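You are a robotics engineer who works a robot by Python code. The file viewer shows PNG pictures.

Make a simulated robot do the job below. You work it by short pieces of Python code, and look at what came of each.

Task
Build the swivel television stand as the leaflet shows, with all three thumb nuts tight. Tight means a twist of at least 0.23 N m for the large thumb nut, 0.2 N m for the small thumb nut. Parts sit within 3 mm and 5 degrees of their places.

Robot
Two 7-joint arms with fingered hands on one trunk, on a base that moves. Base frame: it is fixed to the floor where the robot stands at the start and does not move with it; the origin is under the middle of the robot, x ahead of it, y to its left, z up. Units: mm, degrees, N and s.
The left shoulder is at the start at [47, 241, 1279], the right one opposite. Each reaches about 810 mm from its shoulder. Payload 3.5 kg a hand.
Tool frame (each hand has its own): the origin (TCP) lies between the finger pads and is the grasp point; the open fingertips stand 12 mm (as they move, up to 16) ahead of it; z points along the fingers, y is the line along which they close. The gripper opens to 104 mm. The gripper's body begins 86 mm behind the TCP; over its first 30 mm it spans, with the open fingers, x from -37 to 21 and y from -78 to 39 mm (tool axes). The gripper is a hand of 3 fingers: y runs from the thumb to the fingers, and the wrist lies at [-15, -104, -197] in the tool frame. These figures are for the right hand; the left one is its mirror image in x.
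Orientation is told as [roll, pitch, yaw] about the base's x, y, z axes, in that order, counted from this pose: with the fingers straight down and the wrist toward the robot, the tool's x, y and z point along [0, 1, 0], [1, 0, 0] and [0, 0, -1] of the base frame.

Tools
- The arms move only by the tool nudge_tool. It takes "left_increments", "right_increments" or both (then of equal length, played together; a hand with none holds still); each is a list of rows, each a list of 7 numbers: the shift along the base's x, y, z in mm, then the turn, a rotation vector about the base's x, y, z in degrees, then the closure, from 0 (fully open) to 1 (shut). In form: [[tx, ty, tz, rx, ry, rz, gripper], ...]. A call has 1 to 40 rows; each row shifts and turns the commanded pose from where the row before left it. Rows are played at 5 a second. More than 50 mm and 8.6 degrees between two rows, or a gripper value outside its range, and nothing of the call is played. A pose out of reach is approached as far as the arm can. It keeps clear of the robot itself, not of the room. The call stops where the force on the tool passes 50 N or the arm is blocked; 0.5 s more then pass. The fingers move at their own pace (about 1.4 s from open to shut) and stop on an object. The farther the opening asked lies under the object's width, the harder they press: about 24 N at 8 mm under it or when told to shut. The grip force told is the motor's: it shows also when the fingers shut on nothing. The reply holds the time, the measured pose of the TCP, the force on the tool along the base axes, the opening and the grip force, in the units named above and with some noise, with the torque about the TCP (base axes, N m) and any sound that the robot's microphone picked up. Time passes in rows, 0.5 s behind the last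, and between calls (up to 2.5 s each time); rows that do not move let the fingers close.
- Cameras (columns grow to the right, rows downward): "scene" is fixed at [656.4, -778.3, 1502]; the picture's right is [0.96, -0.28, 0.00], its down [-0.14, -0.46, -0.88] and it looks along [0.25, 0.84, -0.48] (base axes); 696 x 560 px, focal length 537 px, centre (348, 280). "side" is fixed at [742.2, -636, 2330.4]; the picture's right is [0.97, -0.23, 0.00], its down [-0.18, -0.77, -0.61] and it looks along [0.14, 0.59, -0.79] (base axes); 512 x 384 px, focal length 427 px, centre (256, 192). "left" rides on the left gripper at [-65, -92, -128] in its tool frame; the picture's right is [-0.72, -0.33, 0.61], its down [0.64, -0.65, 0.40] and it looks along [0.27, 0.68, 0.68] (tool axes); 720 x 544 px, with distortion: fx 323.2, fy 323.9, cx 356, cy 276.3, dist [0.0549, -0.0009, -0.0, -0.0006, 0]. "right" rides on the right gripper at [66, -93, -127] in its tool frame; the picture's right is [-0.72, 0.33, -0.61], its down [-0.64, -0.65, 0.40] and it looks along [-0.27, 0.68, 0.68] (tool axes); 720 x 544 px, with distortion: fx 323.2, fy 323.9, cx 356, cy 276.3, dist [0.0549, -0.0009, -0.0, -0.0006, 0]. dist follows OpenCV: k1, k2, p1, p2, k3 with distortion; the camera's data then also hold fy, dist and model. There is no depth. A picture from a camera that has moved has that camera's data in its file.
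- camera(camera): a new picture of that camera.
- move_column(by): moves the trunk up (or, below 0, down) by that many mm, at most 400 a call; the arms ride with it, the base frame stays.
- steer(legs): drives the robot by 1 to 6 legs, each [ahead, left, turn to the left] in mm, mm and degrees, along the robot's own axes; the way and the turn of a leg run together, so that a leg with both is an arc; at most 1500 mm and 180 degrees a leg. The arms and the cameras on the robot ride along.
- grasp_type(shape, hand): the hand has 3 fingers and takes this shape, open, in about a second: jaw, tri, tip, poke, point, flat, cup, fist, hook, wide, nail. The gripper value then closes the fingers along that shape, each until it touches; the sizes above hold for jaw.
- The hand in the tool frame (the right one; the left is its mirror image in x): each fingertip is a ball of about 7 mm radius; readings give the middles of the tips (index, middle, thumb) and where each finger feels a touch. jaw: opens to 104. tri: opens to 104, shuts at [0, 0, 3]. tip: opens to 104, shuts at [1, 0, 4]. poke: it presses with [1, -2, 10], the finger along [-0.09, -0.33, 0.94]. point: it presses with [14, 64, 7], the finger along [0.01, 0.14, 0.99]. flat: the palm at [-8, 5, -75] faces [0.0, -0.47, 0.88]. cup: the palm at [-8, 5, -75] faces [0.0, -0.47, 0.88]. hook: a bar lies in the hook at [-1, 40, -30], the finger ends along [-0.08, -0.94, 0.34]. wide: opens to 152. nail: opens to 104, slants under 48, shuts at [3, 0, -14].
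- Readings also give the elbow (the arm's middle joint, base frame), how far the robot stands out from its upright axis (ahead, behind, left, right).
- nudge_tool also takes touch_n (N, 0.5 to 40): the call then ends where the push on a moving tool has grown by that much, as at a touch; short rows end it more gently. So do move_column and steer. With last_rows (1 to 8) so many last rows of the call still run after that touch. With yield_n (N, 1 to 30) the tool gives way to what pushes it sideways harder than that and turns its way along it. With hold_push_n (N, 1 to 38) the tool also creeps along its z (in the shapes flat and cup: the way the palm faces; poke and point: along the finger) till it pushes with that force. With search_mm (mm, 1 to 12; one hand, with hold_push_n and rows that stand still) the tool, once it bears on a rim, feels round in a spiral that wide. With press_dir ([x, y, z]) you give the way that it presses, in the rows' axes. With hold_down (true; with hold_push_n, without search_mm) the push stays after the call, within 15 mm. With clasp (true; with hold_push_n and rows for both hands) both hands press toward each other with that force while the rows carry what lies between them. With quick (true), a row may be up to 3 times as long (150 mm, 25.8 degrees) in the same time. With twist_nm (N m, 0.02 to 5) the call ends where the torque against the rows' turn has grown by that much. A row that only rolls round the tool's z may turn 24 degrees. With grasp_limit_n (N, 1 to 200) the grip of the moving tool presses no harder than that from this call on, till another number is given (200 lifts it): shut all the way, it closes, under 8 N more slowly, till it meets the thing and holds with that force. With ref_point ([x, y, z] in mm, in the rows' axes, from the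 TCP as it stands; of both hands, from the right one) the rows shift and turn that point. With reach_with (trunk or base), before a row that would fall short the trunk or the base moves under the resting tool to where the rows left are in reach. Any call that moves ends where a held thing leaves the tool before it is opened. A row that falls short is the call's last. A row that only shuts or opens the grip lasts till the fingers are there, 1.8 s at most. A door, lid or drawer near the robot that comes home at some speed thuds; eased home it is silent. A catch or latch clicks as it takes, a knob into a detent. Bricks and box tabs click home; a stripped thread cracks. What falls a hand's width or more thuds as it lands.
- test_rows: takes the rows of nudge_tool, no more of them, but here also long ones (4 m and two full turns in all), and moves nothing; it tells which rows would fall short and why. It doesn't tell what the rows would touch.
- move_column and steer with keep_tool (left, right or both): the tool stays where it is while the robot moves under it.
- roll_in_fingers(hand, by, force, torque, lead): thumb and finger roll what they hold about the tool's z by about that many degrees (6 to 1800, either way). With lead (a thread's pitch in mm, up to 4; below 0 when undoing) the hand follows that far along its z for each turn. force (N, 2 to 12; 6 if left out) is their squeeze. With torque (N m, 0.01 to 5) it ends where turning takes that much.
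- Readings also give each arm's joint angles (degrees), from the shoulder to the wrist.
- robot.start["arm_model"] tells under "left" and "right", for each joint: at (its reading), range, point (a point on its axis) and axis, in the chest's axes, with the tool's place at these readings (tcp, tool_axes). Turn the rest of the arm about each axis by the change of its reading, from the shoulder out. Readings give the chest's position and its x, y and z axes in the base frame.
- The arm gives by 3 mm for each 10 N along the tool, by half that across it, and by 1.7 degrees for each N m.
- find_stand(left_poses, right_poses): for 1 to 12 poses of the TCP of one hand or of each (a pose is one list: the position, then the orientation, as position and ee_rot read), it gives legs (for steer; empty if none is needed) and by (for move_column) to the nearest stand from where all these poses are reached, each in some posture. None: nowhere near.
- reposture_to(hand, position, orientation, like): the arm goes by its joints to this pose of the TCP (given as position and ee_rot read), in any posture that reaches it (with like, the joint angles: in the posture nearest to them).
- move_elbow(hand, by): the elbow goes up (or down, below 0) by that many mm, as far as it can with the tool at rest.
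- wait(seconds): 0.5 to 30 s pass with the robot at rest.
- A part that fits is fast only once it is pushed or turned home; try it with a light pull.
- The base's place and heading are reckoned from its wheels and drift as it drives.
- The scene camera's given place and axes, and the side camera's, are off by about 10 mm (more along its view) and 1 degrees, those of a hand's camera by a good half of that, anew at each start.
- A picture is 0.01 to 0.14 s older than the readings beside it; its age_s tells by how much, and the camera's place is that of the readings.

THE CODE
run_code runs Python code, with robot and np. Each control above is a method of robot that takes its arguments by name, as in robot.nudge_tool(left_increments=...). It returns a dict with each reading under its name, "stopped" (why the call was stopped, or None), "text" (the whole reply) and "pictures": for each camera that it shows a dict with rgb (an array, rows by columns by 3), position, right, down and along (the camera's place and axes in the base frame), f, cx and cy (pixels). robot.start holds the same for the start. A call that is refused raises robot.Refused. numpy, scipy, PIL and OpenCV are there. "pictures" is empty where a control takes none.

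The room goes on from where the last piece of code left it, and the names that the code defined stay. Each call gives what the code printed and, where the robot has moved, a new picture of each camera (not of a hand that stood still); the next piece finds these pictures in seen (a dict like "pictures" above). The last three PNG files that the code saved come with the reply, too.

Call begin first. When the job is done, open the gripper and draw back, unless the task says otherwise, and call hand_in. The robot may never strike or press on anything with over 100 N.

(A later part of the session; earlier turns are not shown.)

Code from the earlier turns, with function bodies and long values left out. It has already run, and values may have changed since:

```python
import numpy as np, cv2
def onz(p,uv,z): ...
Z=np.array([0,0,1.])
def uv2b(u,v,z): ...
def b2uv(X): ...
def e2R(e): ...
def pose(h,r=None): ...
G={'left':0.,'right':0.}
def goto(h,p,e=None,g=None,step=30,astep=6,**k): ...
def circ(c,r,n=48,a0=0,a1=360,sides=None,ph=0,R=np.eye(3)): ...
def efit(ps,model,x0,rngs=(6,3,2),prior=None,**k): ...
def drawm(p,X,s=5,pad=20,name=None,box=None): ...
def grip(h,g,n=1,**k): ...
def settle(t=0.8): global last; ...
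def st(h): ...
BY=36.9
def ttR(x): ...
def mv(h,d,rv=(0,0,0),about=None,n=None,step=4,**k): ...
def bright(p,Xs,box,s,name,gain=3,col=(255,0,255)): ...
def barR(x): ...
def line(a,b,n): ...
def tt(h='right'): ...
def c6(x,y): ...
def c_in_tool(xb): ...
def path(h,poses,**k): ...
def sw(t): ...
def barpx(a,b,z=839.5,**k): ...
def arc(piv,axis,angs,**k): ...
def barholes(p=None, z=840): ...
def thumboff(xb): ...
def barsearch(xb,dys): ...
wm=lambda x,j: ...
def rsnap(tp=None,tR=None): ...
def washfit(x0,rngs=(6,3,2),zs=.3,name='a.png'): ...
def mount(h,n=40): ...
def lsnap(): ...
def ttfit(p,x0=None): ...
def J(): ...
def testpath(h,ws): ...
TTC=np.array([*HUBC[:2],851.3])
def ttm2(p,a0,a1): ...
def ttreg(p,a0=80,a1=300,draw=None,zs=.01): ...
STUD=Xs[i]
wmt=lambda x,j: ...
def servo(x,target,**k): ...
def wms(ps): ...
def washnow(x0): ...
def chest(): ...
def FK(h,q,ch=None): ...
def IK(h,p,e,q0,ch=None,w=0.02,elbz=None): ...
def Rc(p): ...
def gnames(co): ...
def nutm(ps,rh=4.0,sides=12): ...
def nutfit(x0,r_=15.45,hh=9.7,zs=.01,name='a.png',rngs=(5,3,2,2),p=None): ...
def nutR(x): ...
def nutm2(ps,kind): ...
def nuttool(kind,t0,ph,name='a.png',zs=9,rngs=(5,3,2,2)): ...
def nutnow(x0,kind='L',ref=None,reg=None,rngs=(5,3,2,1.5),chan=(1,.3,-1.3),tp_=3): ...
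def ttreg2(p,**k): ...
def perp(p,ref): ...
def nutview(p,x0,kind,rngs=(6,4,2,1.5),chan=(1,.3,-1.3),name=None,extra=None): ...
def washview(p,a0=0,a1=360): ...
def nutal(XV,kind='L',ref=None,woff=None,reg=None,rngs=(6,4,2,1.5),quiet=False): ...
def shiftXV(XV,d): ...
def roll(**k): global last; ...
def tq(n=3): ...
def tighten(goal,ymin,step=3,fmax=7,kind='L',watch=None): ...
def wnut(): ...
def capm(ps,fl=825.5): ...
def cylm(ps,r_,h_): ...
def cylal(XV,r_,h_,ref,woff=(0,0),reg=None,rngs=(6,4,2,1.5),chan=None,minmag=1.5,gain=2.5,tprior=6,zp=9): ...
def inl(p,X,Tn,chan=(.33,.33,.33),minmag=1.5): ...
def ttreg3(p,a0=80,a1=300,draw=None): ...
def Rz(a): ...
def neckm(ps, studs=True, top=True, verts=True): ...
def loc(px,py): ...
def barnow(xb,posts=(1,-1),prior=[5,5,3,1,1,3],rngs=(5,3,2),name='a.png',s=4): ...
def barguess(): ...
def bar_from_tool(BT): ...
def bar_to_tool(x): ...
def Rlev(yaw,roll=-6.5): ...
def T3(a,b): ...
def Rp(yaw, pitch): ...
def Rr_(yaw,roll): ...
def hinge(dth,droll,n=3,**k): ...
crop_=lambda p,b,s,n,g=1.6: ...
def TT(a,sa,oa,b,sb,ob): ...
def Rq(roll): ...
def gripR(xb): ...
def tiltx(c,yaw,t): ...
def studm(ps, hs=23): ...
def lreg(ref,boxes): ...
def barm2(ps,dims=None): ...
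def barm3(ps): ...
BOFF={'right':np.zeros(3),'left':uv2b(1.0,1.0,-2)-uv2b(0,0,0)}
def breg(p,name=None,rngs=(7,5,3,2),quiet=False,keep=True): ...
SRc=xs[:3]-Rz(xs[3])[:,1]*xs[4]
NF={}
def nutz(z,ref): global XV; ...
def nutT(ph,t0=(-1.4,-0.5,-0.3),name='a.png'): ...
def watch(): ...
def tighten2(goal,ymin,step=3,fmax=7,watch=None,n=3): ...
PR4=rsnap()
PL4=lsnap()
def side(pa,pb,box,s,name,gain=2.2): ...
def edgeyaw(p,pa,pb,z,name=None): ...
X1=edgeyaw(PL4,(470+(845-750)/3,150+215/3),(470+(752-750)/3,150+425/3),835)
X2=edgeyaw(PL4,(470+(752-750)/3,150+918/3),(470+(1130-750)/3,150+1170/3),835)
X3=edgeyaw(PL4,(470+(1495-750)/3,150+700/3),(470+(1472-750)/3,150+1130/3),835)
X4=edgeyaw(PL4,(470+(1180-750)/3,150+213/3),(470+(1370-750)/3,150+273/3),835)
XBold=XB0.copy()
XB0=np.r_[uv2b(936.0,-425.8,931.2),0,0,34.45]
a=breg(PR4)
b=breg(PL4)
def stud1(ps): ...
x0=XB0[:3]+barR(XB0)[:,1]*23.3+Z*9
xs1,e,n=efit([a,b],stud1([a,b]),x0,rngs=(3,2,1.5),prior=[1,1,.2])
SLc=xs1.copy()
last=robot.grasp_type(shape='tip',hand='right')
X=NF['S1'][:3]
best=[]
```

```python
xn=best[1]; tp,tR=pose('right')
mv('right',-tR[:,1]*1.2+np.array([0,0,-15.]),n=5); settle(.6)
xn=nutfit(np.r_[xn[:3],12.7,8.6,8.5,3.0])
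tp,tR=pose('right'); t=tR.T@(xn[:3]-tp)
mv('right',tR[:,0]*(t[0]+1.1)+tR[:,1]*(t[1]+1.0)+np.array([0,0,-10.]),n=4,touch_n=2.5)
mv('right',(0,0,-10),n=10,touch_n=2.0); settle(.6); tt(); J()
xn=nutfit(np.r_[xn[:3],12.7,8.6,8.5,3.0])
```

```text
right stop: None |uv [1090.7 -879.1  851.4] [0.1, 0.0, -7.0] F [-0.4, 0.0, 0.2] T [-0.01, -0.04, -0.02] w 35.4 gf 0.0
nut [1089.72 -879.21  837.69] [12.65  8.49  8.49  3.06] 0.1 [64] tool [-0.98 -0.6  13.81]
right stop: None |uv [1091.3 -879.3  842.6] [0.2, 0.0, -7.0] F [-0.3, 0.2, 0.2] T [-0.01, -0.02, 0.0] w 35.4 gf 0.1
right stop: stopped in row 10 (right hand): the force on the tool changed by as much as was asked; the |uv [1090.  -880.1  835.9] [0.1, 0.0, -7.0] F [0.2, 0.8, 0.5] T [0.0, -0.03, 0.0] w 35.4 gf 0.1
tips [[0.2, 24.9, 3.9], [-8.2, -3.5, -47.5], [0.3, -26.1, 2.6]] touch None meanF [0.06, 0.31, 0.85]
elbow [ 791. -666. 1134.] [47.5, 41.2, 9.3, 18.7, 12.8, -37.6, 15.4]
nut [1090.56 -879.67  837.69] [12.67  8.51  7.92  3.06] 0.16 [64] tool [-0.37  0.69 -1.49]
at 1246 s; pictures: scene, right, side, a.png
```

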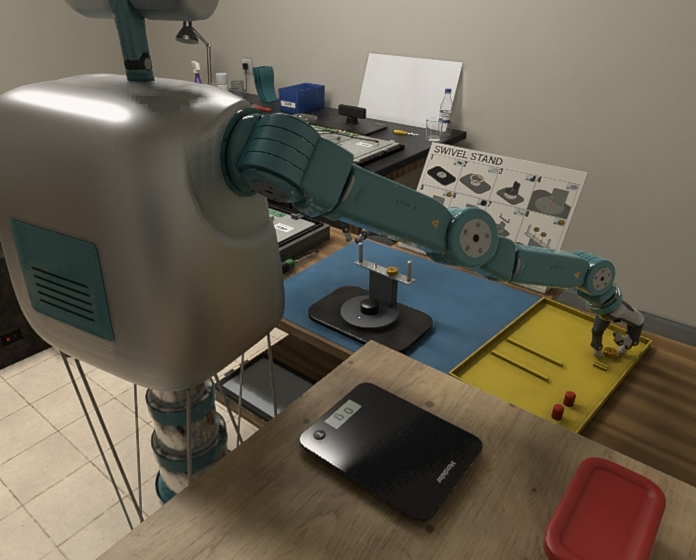

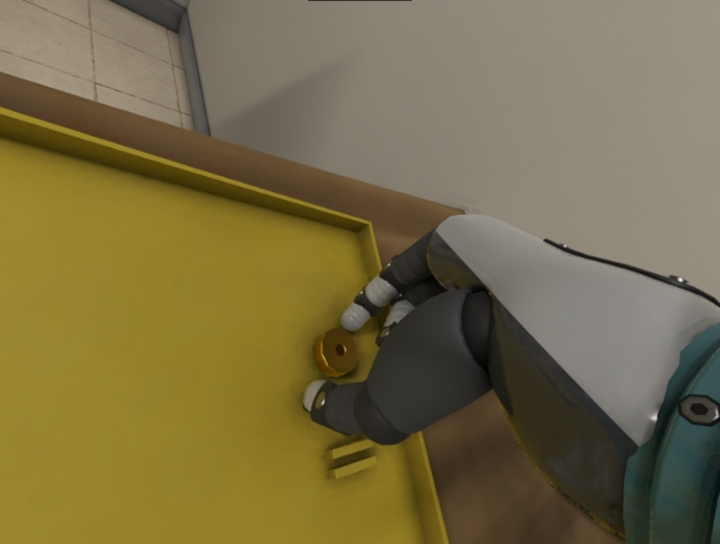

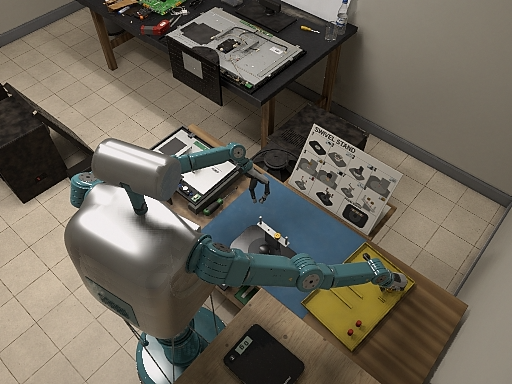

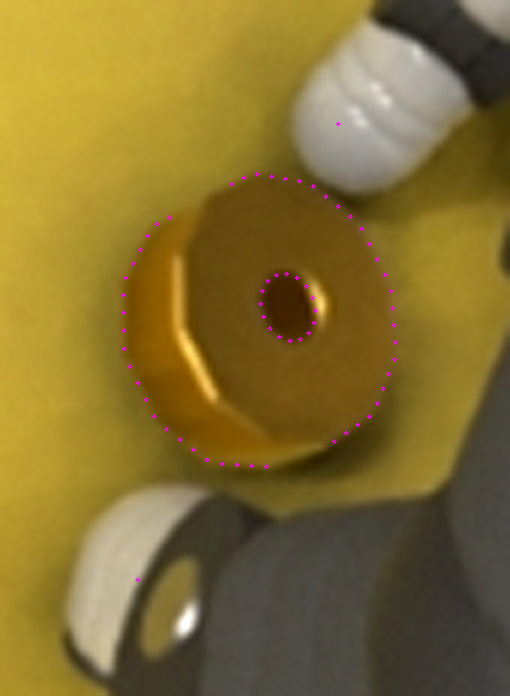

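```python
tp,tR=pose('right')
mv('right',tR[:,0]*1.3+tR[:,1]*0.9+np.array([0,0,0.7]),n=2); settle(.6)
xn=nutfit(np.r_[xn[:3],12.7,8.6,8.5,3.0])
grip('right',1.0,1,grasp_limit_n=6); grip('right',1.0,2,grasp_limit_n=6); tt()
mv('right',(0,0,12),n=4); settle(.6); tt()
xt=nuttool('S',(-1,-1,-1.5),8.5)
```

```text
right stop: None |uv [1090.7 -877.1  835.9] [0.1, 0.0, -7.0] F [-0.8, -0.4, 0.6] T [0.02, 0.02, 0.0] w 35.3 gf 0.1
nut [1089.73 -878.56  837.69] [12.7   8.46  8.32  3.08] 0.15 [64] tool [-1.81  0.34 -1.79]
right stop: None |uv [1090.7 -877.1  836.1] [0.1, 0.0, -7.0] F [-0.2, -0.1, 0.3] T [0.0, -0.02, 0.0] w 23.3 gf 5.6
right stop: None |uv [1090.8 -877.3  836.2] [0.1, 0.0, -7.0] F [-0.1, 0.0, 0.4] T [-0.02, 0.01, 0.01] w 22.3 gf 5.8
tips [[0.4, 15.5, 2.5], [-9.3, -2.7, -56.0], [-0.5, -19.2, 3.0]] touch [[1.0, 11.4, 2.9], None, [-1.1, -12.6, 2.9]] meanF [-0.19, 0.1, 0.11]
right stop: None |uv [1091.5 -877.3  848. ] [0.2, 0.0, -7.0] F [-0.5, -0.4, -0.4] T [0.01, -0.01, -0.01] w 22.3 gf 6.1
tips [[0.4, 15.5, 2.5], [-8.7, -2.4, -58.5], [-0.5, -19.2, 3.0]] touch [[1.3, 10.5, 3.1], None, [-1.6, -13.0, 3.1]] meanF [-0.3, -0.03, -0.27]
nut tool [-2.95  0.44  0.66] ph 10.9 tilt [ 0.01 -4.  ] up in tool(deg) [-0.39 -3.96] 0.24 [62]
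at 1251 s; pictures: scene, right, side, a.png
```

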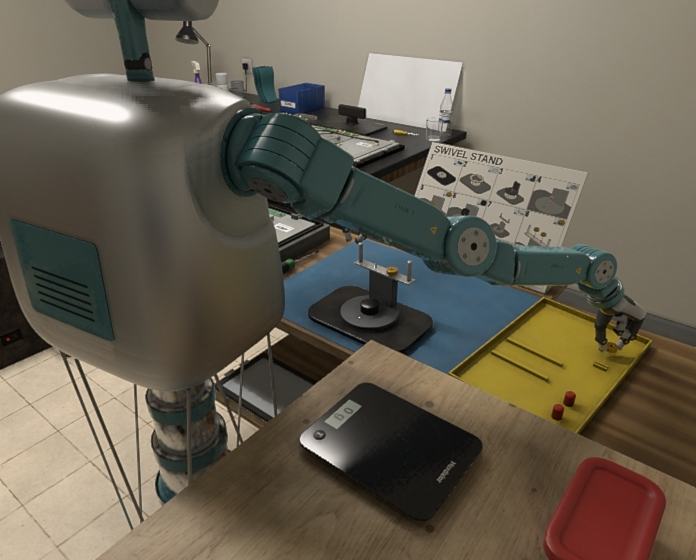

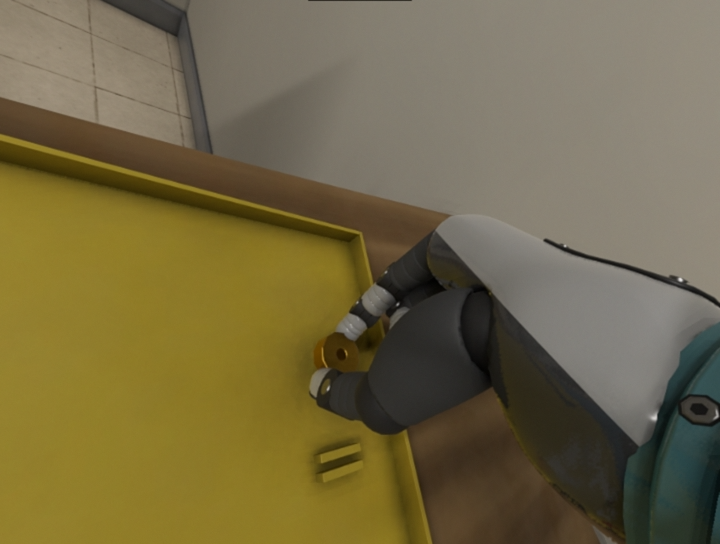

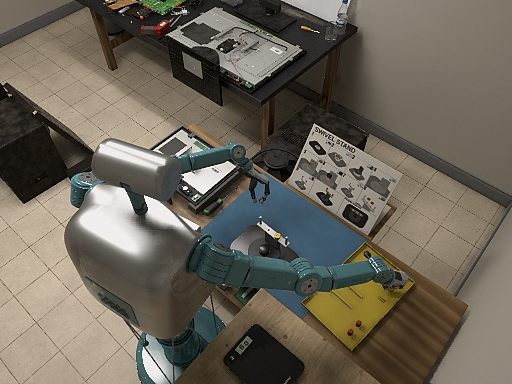

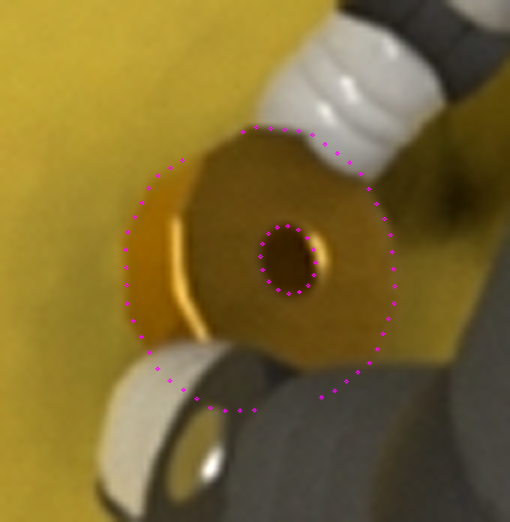

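```python
tp,tR=pose('right'); NT=tR.T@(xt[:3]-tp); PH=xt[3]-last['right_ee_rot'][2]
lp,lR=pose('left')
Lp={'cam':lp+lR@np.array([-65,-92,-128.]),'wrist':lp+lR@np.array([15,-104,-197.]),'body':lp+lR@np.array([8,-20,-100.]),'tcp':lp,'elbow':np.array(last['left_elbow'])}
print({k:b2uv(v).round() for k,v in Lp.items()})
for yaw in (15,33,50,65):
    R_=e2R([0,0,yaw]); P=uv2b(936,-402,945)
    Rr={'cam':P+R_@np.array([66,-93,-127.]),'knuckle':P+R_@np.array([10,45,-70.]),'body':P+R_@np.array([-8,-20,-100.])}
    print(yaw,{k:(b2uv(v).round(),{k2:int(np.linalg.norm(v-v2)) for k2,v2 in Lp.items() if np.linalg.norm(v-v2)<170}) for k,v in Rr.items()})
goto('right',uv2b(1080,-860,880),[0,0,-3],step=12)
goto('right',uv2b(1030,-620,900),[0,0,25],step=22); J()
goto('right',uv2b(1005,-450,975),[0,0,32],step=20); settle(.5); tt(); J()
xt=nuttool('S',NT,PH+32)
```

```text
{'cam': array([ 977., -234., 1097.]), 'wrist': array([1033., -145., 1112.]), 'body': array([1048., -232., 1019.]), 'tcp': array([1012., -283.,  938.]), 'elbow': array([ 774.,  -49., 1159.])}
15 {'cam': (array([ 873., -307., 1072.]), {'cam': 129}), 'knuckle': (array([ 982., -409., 1015.]), {'tcp': 150}), 'body': (array([ 914., -402., 1045.]), {})}
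33 {'cam': (array([ 847., -331., 1072.]), {'cam': 164}), 'knuckle': (array([ 981., -394., 1015.]), {'tcp': 139}), 'body': (array([ 916., -409., 1045.]), {})}
50 {'cam': (array([ 830., -360., 1072.]), {}), 'knuckle': (array([ 977., -381., 1015.]), {'cam': 168, 'body': 165, 'tcp': 129}), 'body': (array([ 919., -415., 1045.]), {})}
65 {'cam': (array([ 823., -389., 1072.]), {}), 'knuckle': (array([ 971., -371., 1015.]), {'cam': 159, 'body': 159, 'tcp': 124}), 'body': (array([ 922., -419., 1045.]), {})}
right stop: None |uv [1079.6 -858.1  879.7] [0.2, 0.2, -2.9] F [-0.4, -1.1, -0.3] T [0.01, 0.0, 0.05] w 21.3 gf 5.4
right stop: None |uv [1029.5 -622.7  901. ] [0.2, -0.1, 25.0] F [-0.2, -0.7, -0.4] T [0.02, 0.04, -0.01] w 21.0 gf 6.4
elbow [ 656. -650. 1028.] [7.7, 31.6, 8.7, 103.6, 19.5, -74.7, 20.9]
right stop: None |uv [1006.1 -450.   976.1] [-0.3, 0.0, 31.9] F [-0.1, -0.1, -0.9] T [0.01, 0.01, 0.01] w 20.7 gf 5.7
tips [[0.1, 14.7, 4.2], [-8.1, -2.7, -58.7], [0.4, -19.1, 3.0]] touch [[1.2, 9.9, 4.5], None, [0.3, -13.1, 3.3]] meanF [0.41, -0.21, -0.26]
elbow [ 707. -582. 1015.] [20.5, 21.2, -11.3, 120.5, 7.1, -98.7, 30.6]
nut tool [-1.82 -0.49 -0.68] ph 52.4 tilt [-0.87  0.33] up in tool(deg) [0.37 0.74] 0.18 [63]
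at 1258 s; pictures: scene, right, side, a.png
```

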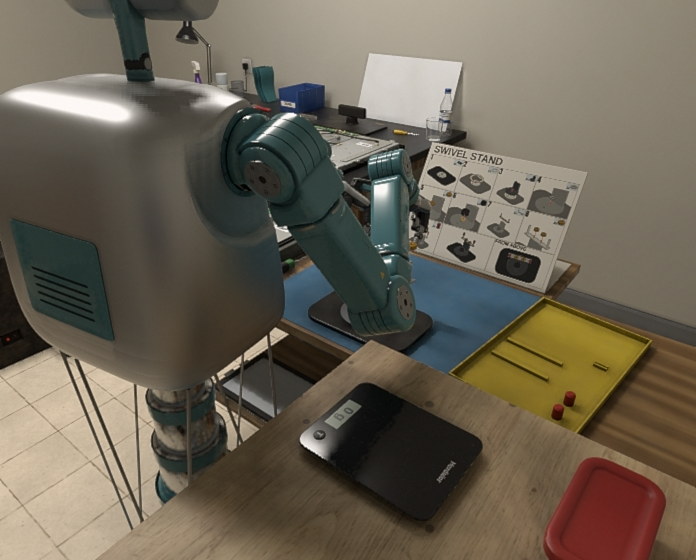

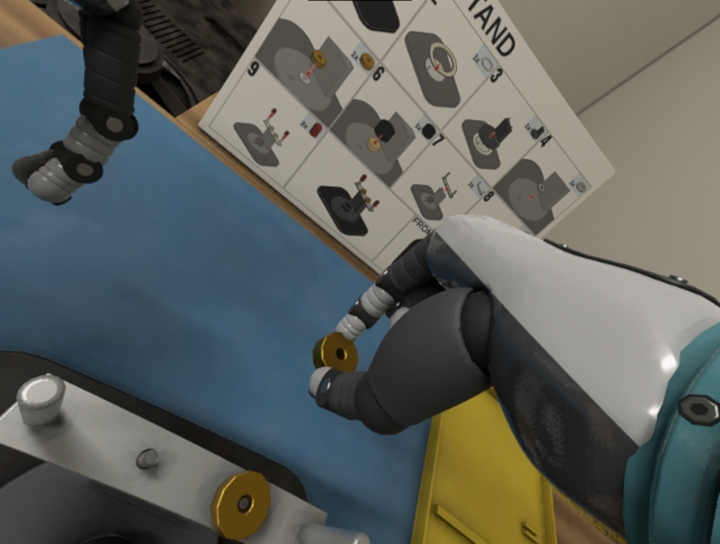

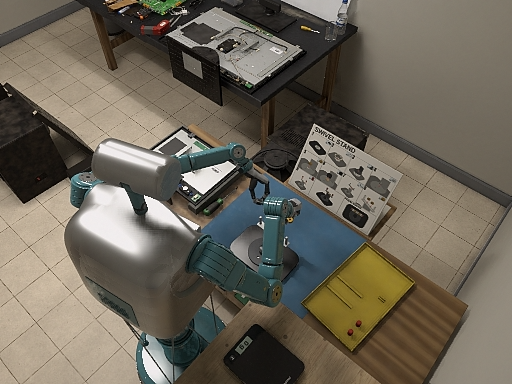

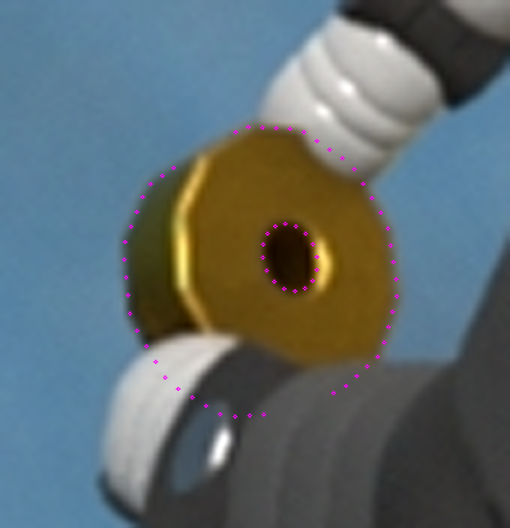

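```python
tp,tR=pose('right'); NT=tR.T@(xt[:3]-tp); PH=xt[3]-last['right_ee_rot'][2]
testpath('right',[(uv2b(937,-402,972),[0,0,38]),(uv2b(937,-402,938),[0,0,38])])
goto('right',uv2b(970,-410,974),[0,0,37],step=12)
goto('right',uv2b(936,-402,970),[0,0,38],step=8)
mv('right',(0,0,-10),n=4,touch_n=2.5); settle(.8); tt(); J()
tp,tR=pose('right'); X0=np.r_[tp+tR@NT,PH+38,0,0]
a=breg(rsnap(),'c.png'); b=breg(lsnap())
XV=[np.r_[X0[:3]-BOFF['right'],X0[3:]]]*2
XV,bot,ax=nutal(XV,'S',ref=SLc,woff=(0,0),reg=breg)
```

```text
every row is in reach
right stop: None |uv [ 970.7 -408.8  972.3] [0.1, 0.1, 36.9] F [-0.3, 0.6, 0.5] T [-0.01, -0.02, 0.02] w 20.7 gf 6.0
right stop: None |uv [ 936.3 -404.   968.8] [0.1, -0.1, 37.8] F [0.4, 0.6, -0.8] T [0.03, -0.03, 0.03] w 20.7 gf 5.9
right stop: None |uv [ 936.2 -402.8  959.7] [0.2, 0.0, 38.0] F [-0.4, 1.2, -0.2] T [0.03, -0.03, 0.0] w 20.7 gf 6.0
tips [[0.1, 14.7, 4.2], [-8.1, -2.7, -58.7], [0.4, -19.1, 3.0]] touch [[1.3, 10.6, 3.6], None, [-0.1, -12.8, 2.9]] meanF [0.15, 0.27, -0.11]
elbow [ 660. -577.  997.] [11.7, 19.2, -18.6, 132.3, 2.1, -100.4, 32.8]
 breg right [0.78 0.17 0.82] [ 0.19  0.02 34.45] 0.24 [88]
 breg left [2.63 3.57 0.68] [ 0.21  0.11 34.46] 0.34 [82]
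 breg right [0.79 0.17 0.8 ] [ 0.19  0.02 34.45] 0.24 [88]
 breg left [2.65 3.59 0.69] [ 0.21  0.11 34.47] 0.36 [82]
  right [-0.12 -3.25 17.34] lean [0.57 1.21] ph 26.1 0.13 [54]
  left [ -6.31 -11.59  13.23] lean [3.66 2.28] ph 9.9 0.19 [62]
TOP [-3.62 -0.93 22.05] z each [22.6 21.5] BOTTOM [-3.94 -1.19 13.47] lean [2.11 1.75]
at 1263 s; pictures: scene, right, side, c.png, a.png, b.png
```

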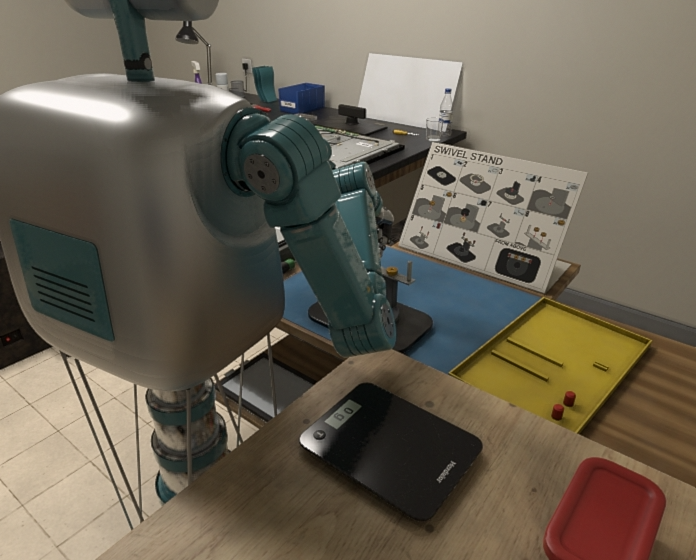

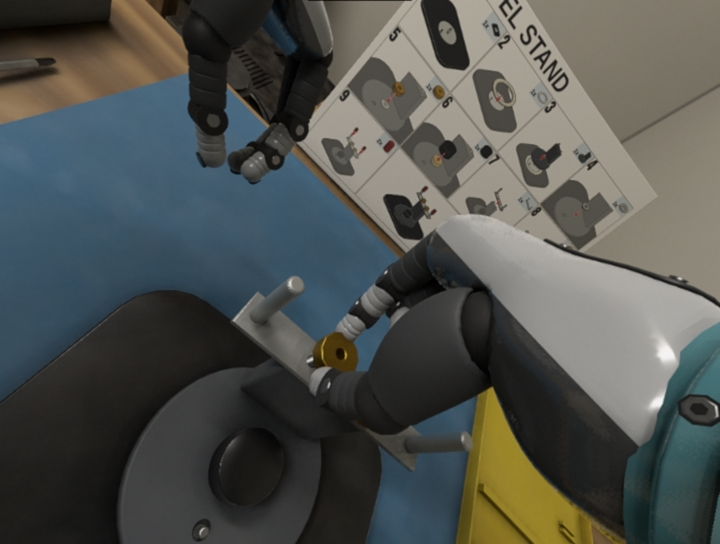

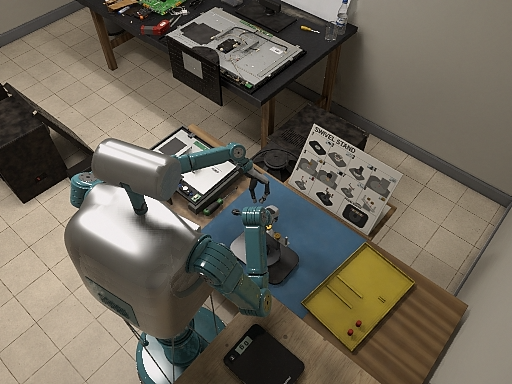

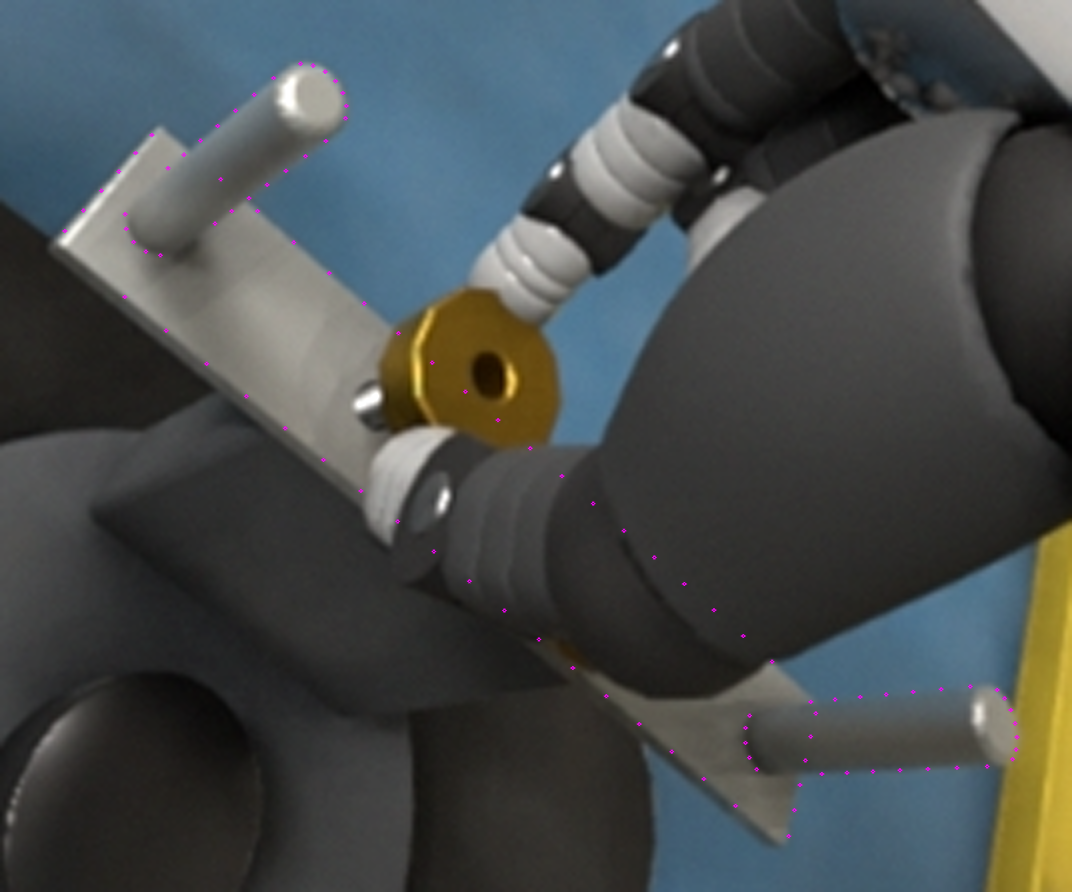

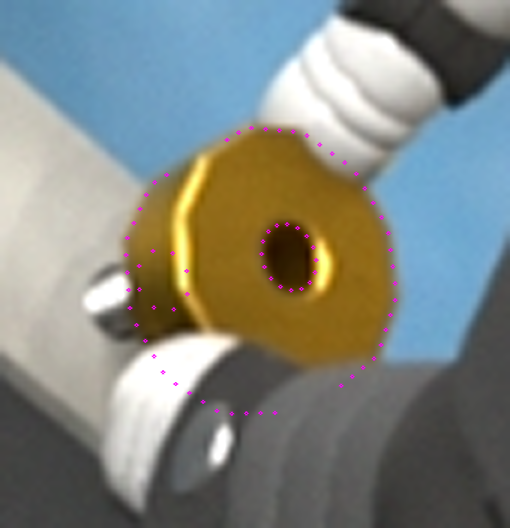

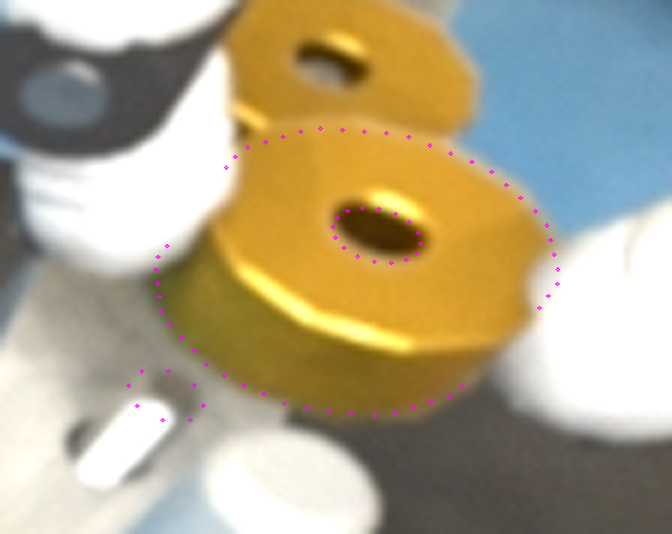

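```python
d=uv2b(3.5,0.9,-5)-uv2b(0,0,0); mv('right',d,n=3); settle(.8)
XV=[np.r_[SLc+Z*17,26,0,0] for x in XV]
XV,bot,ax=nutal(XV,'S',ref=SLc,woff=(0,0),reg=breg)
```

```text
right stop: None |uv [ 937.1 -402.8  954. ] [0.2, 0.0, 38.0] F [0.6, 0.1, -0.2] T [-0.01, -0.03, 0.0] w 20.2 gf 5.9
 breg right [-0.98 -0.49  0.48] [ 0.16  0.02 34.43] 0.25 [85]
 breg left [2.54 3.54 0.6 ] [ 0.23  0.05 34.35] 0.33 [85]
  right [ 2.55 -2.8  11.7 ] lean [0.52 1.95] ph 26.7 0.14 [54]
  left [ -3.73 -12.68   6.32] lean [4.54 2.98] ph 0.6 0.22 [64]
TOP [-0.68 -0.58 16.41] z each [16.6 16.2] BOTTOM [-1.06 -0.95  7.83] lean [2.53 2.46]
at 1264 s; pictures: scene, right, side, a.png, b.png
```

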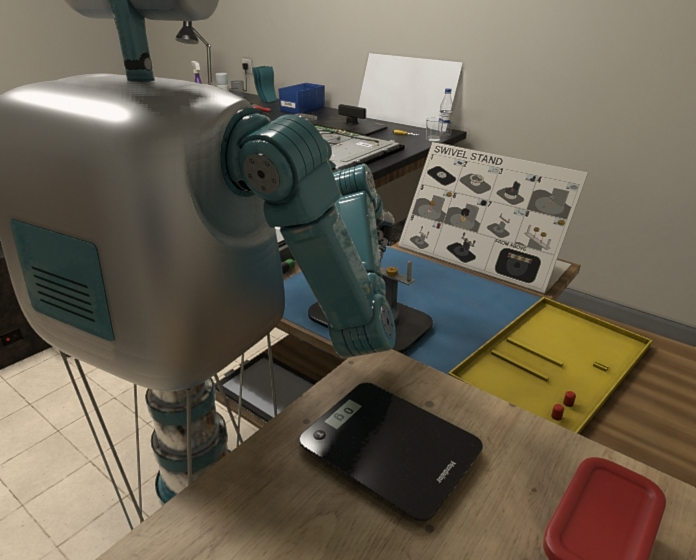

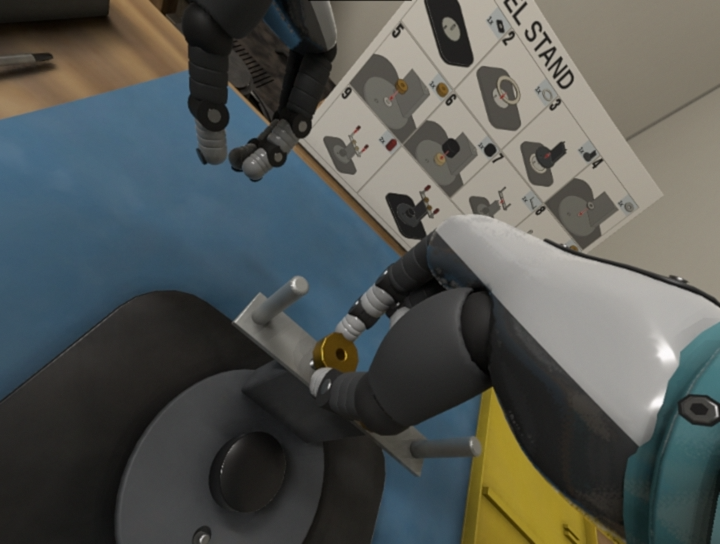

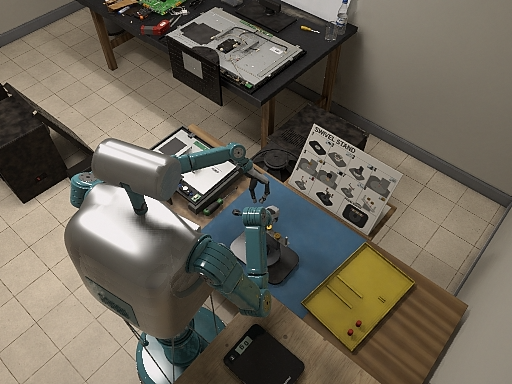

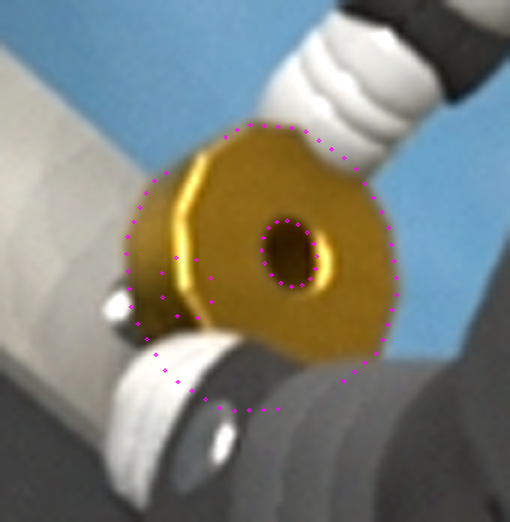

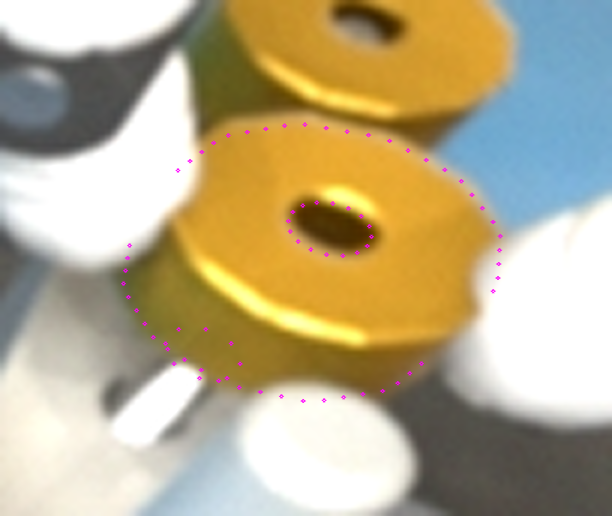

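```python
d=uv2b(0.75,0.9,-2)-uv2b(0,0,0); mv('right',d,n=2); settle(.6)
XV=[np.r_[SLc+Z*14.4,26,0,0] for x in XV]
XV,bot,ax=nutal(XV,'S',ref=SLc,woff=(0,0),reg=breg)
z0=pose('right')[0][2]
mv('right',(0,0,-9),n=12,touch_n=2.0); settle(.6); tt(); J()
dz=pose('right')[0][2]-z0; print(dz)
XV=[np.r_[SLc+Z*(14.4+dz),26,0,0] for x in XV]
XV,bot,ax=nutal(XV,'S',ref=SLc,woff=(0,0),reg=breg)
```

```text
right stop: None |uv [ 938.5 -401.6  953.1] [0.2, 0.0, 38.0] F [0.2, -0.3, -0.5] T [-0.02, 0.0, 0.0] w 20.3 gf 6.0
 breg right [-0.79 -0.42  1.16] [ 0.06  0.08 34.42] 0.24 [88]
 breg left [2.57 3.34 0.58] [ 0.13  0.02 34.43] 0.31 [85]
  right [ 3.58 -1.74 10.36] lean [0.51 1.78] ph 26.4 0.16 [54]
  left [ -2.4  -11.56   4.38] lean [1.92 4.16] ph 5.7 0.23 [61]
TOP [ 0.61  0.35 14.62] z each [14.9 14.3] BOTTOM [ 0.43 -0.1   6.03] lean [1.21 2.97]
right stop: None |uv [ 938.4 -402.4  945.1] [0.2, -0.1, 38.0] F [0.5, -0.1, 0.9] T [-0.01, -0.02, 0.0] w 20.4 gf 6.2
tips [[0.1, 14.7, 4.2], [-8.1, -2.7, -58.7], [0.5, -19.3, 1.5]] touch [[1.2, 10.4, 3.6], None, [0.3, -12.9, 2.3]] meanF [-0.13, -0.08, 1.43]
elbow [ 655. -578.  996.] [10.3, 19.2, -19.0, 129.9, 1.3, -96.7, 33.1]
-8.0
 breg right [-0.48 -0.92  1.97] [ 0.13  0.06 34.42] 0.21 [85]
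 breg left [2.49 3.45 0.93] [ 0.09 -0.15 34.32] 0.3 [82]
  right [ 3.06 -2.05  2.04] lean [-0.23  2.45] ph 27.3 0.14 [54]
  left [-2.21 -9.26 -2.01] lean [-0.42  4.08] ph 2.2 0.17 [57]
TOP [0.11 0.   6.36] z each [6.5 6.2] BOTTOM [ 0.16 -0.49 -2.22] lean [-0.32  3.27]
at 1269 s; pictures: scene, right, side, a.png, b.png
```

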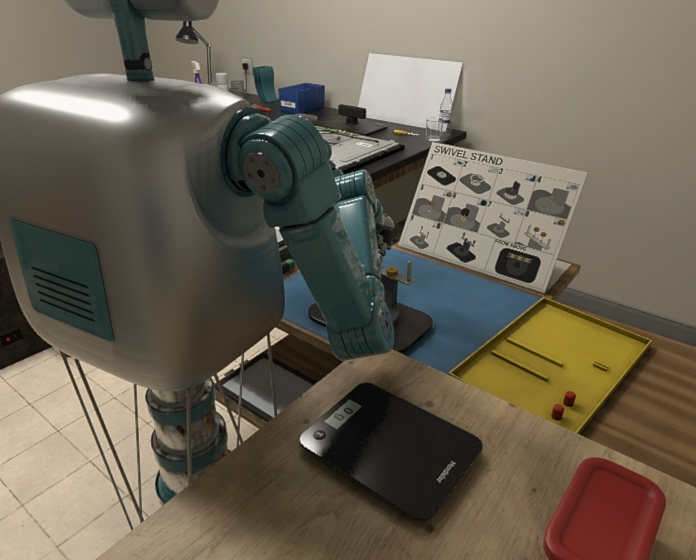

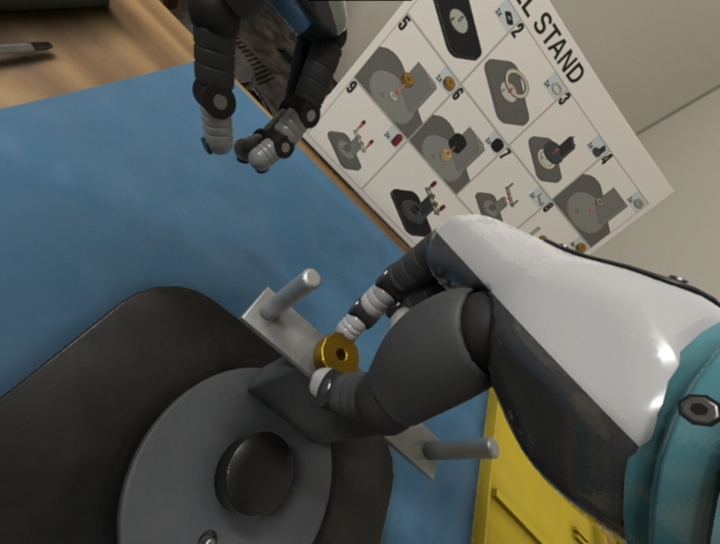

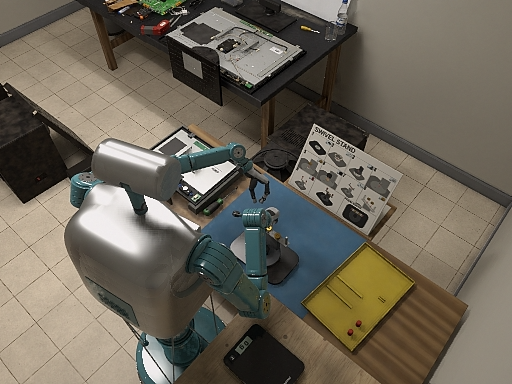

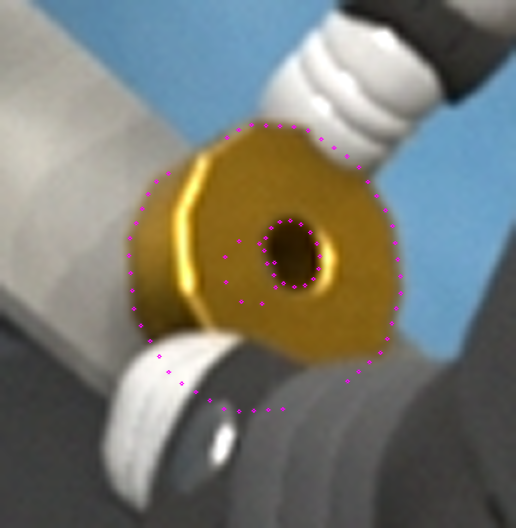

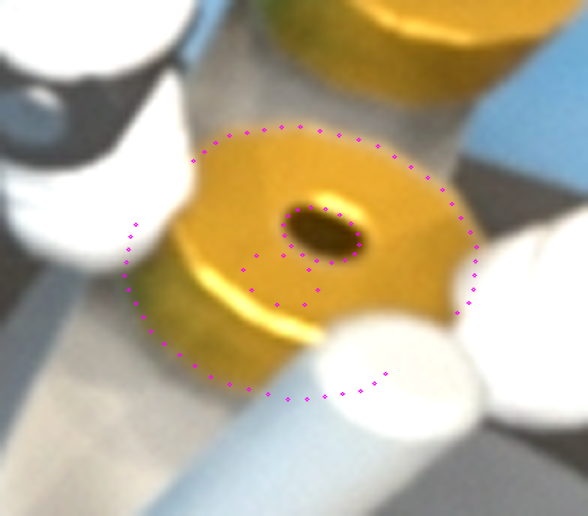

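```python
r=roll(by=200,force=6,lead=1.5,torque=0.05); settle(.6); st('right'); tt()
nutz(5.6,SLc)
```

```text
{'stopped': None, 'time_s': 1281.6, 'right_position': [996.3, 226.9, 944.1], 'right_ee_rot': [0.2, 0.0, 38.0], 'right_force': [-0.3, 0.3, -0.5], 'right_wrist_torque': [-0.02, 0.0, 0.01], 'right_grip_width': 27.0, 'right_grip_force': 0.2, 'right_fingertips': [[6.0, 19.0, 4.2], [-8.1, -3.4, -51.8], [-7.1, -20.8, 2.7]], 'fingers rolled': 199.0, 'strokes': 6}
right stop: None |uv [ 939.4 -402.   944.1] [0.2, 0.0, 38.0] F [0.0, -0.1, -0.9] T [0.0, 0.02, -0.01] w 29.9 gf 0.1
tips [[0.8, 20.6, 3.7], [-8.5, -4.3, -46.4], [-0.1, -22.0, 3.2]] touch None meanF [0.05, 0.31, 0.07]
  right [ 2.46 -1.71  2.21] lean [-1.39  1.75] ph 3.2 0.11 [61]
  left [-1.98 -6.95 -1.26] lean [1.94 1.72] ph 2.1 0.19 [59]
TOP [-0.15  0.12  5.68] z each [6.2 5.2] BOTTOM [-0.2  -0.14 -2.91] lean [0.28 1.74]
at 1282 s; pictures: scene, right, side, a.png, b.png
```

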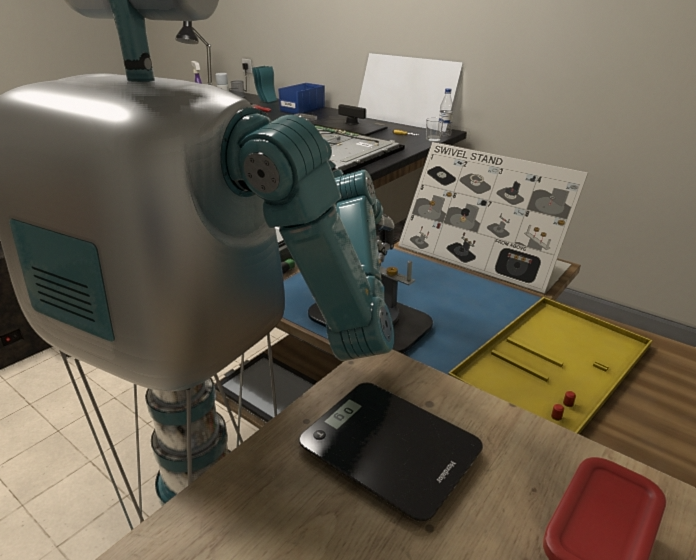

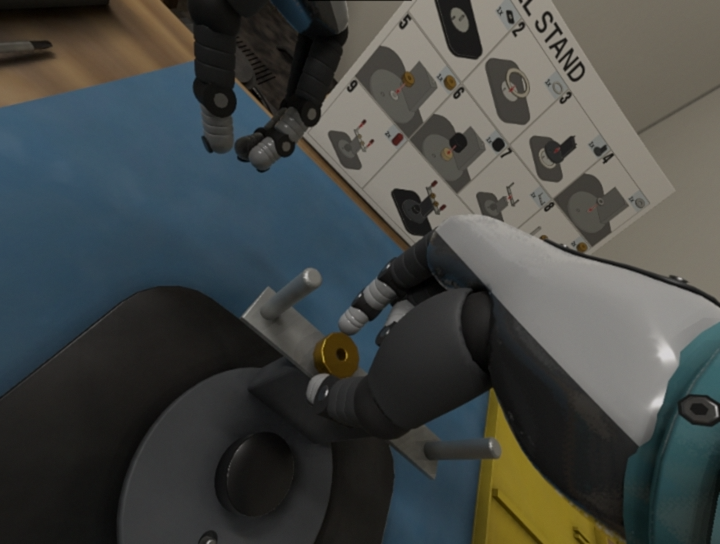

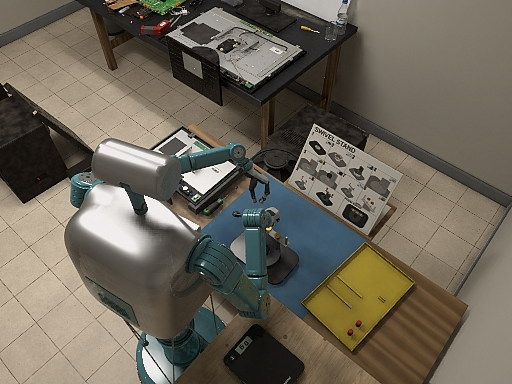

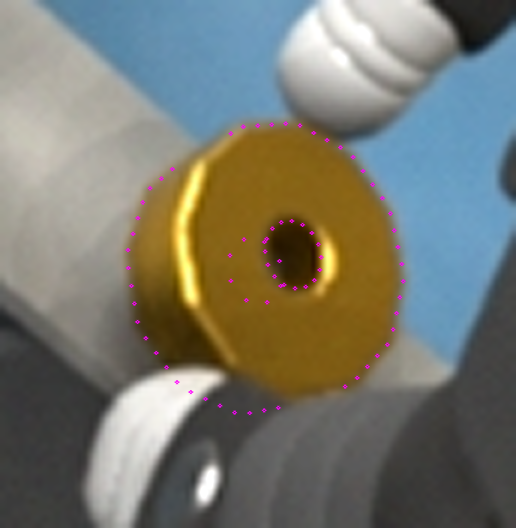

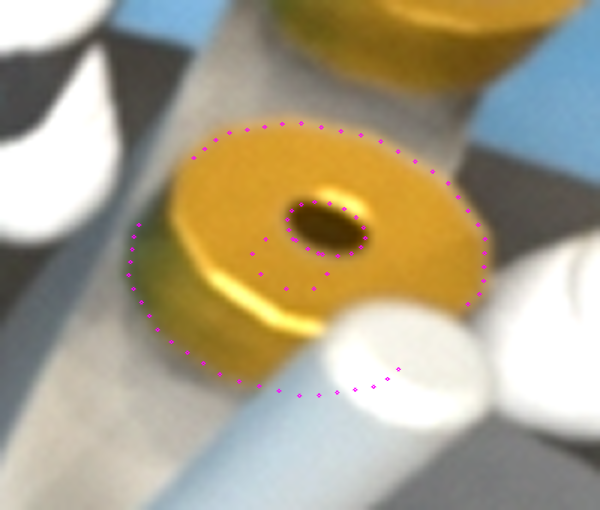

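```python
r=roll(by=600,force=6,lead=1.5,torque=0.05); settle(.6); st('right'); tt()
nutz(3.4,SLc)
if not r['stopped']:
    r=roll(by=400,force=6,lead=1.5,torque=0.05); settle(.6); st('right'); tt()
    nutz(2.7,SLc)
```

```text
{'stopped': None, 'time_s': 1316.4, 'right_position': [996.3, 226.4, 940.5], 'right_ee_rot': [0.2, 0.0, 38.0], 'right_force': [-0.6, 0.9, 0.5], 'right_mean force': [0.04, -0.17, 0.31], 'right_wrist_torque': [-0.02, -0.01, 0.0], 'right_grip_width': 25.6, 'right_grip_force': 0.1, 'right_fingertips': [[5.6, 18.9, 4.0], [-8.5, -3.1, -48.5], [-5.6, -21.6, 2.8]], 'fingers rolled': 598.0, 'strokes': 16}
right stop: None |uv [ 939.2 -402.4  940.7] [0.2, 0.0, 38.0] F [-0.7, -0.6, -0.1] T [0.0, 0.01, -0.04] w 26.3 gf 0.0
tips [[-0.1, 21.3, 3.9], [-9.8, -3.4, -46.9], [0.1, -21.8, 2.2]] touch None meanF [-0.04, -0.3, -0.08]
  right [ 2.87 -1.87 -0.59] lean [-1.06  2.13] ph 6.9 0.1 [59]
  left [-1.61 -6.18 -1.42] lean [1.8  2.86] ph 5.9 0.18 [57]
TOP [0.   0.13 3.96] z each [3.7 4.2] BOTTOM [-0.05 -0.24 -4.63] lean [0.37 2.5 ]
{'stopped': 'the twist at the wrist rose to the torque asked for', 'time_s': 1335.7, 'right_position': [996.0, 226.4, 939.1], 'right_ee_rot': [-0.1, 0.0, 38.0], 'right_force': [0.4, -0.4, 0.1], 'right_mean force': [-0.94, -0.58, 0.0], 'right_wrist_torque': [0.01, -0.02, 0.0], 'right_grip_width': 30.1, 'right_grip_force': 0.0, 'right_fingertips': [[-0.1, 21.3, 3.9], [-8.6, -2.9, -50.8], [-0.4, -24.0, 2.6]], 'fingers rolled': 317.0, 'strokes': 8}
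right stop: None |uv [ 938.9 -402.3  939.1] [-0.1, -0.1, 38.0] F [0.0, -0.1, 0.1] T [0.0, -0.02, 0.01] w 31.4 gf 0.1
tips [[0.2, 21.3, 3.5], [-8.7, -4.1, -48.4], [0.0, -23.3, 3.1]] touch None meanF [-0.25, -0.24, 0.03]
  right [ 3.5  -2.34 -2.61] lean [-2.71  1.94] ph 25.0 0.15 [64]
  left [-1.78 -6.58 -3.42] lean [2.09 1.96] ph 23.7 0.18 [57]
TOP [-0.08  0.15  2.74] z each [2.8 2.7] BOTTOM [-0.03 -0.14 -5.85] lean [-0.31  1.95]
at 1336 s; pictures: scene, right, side, a.png, b.png
```

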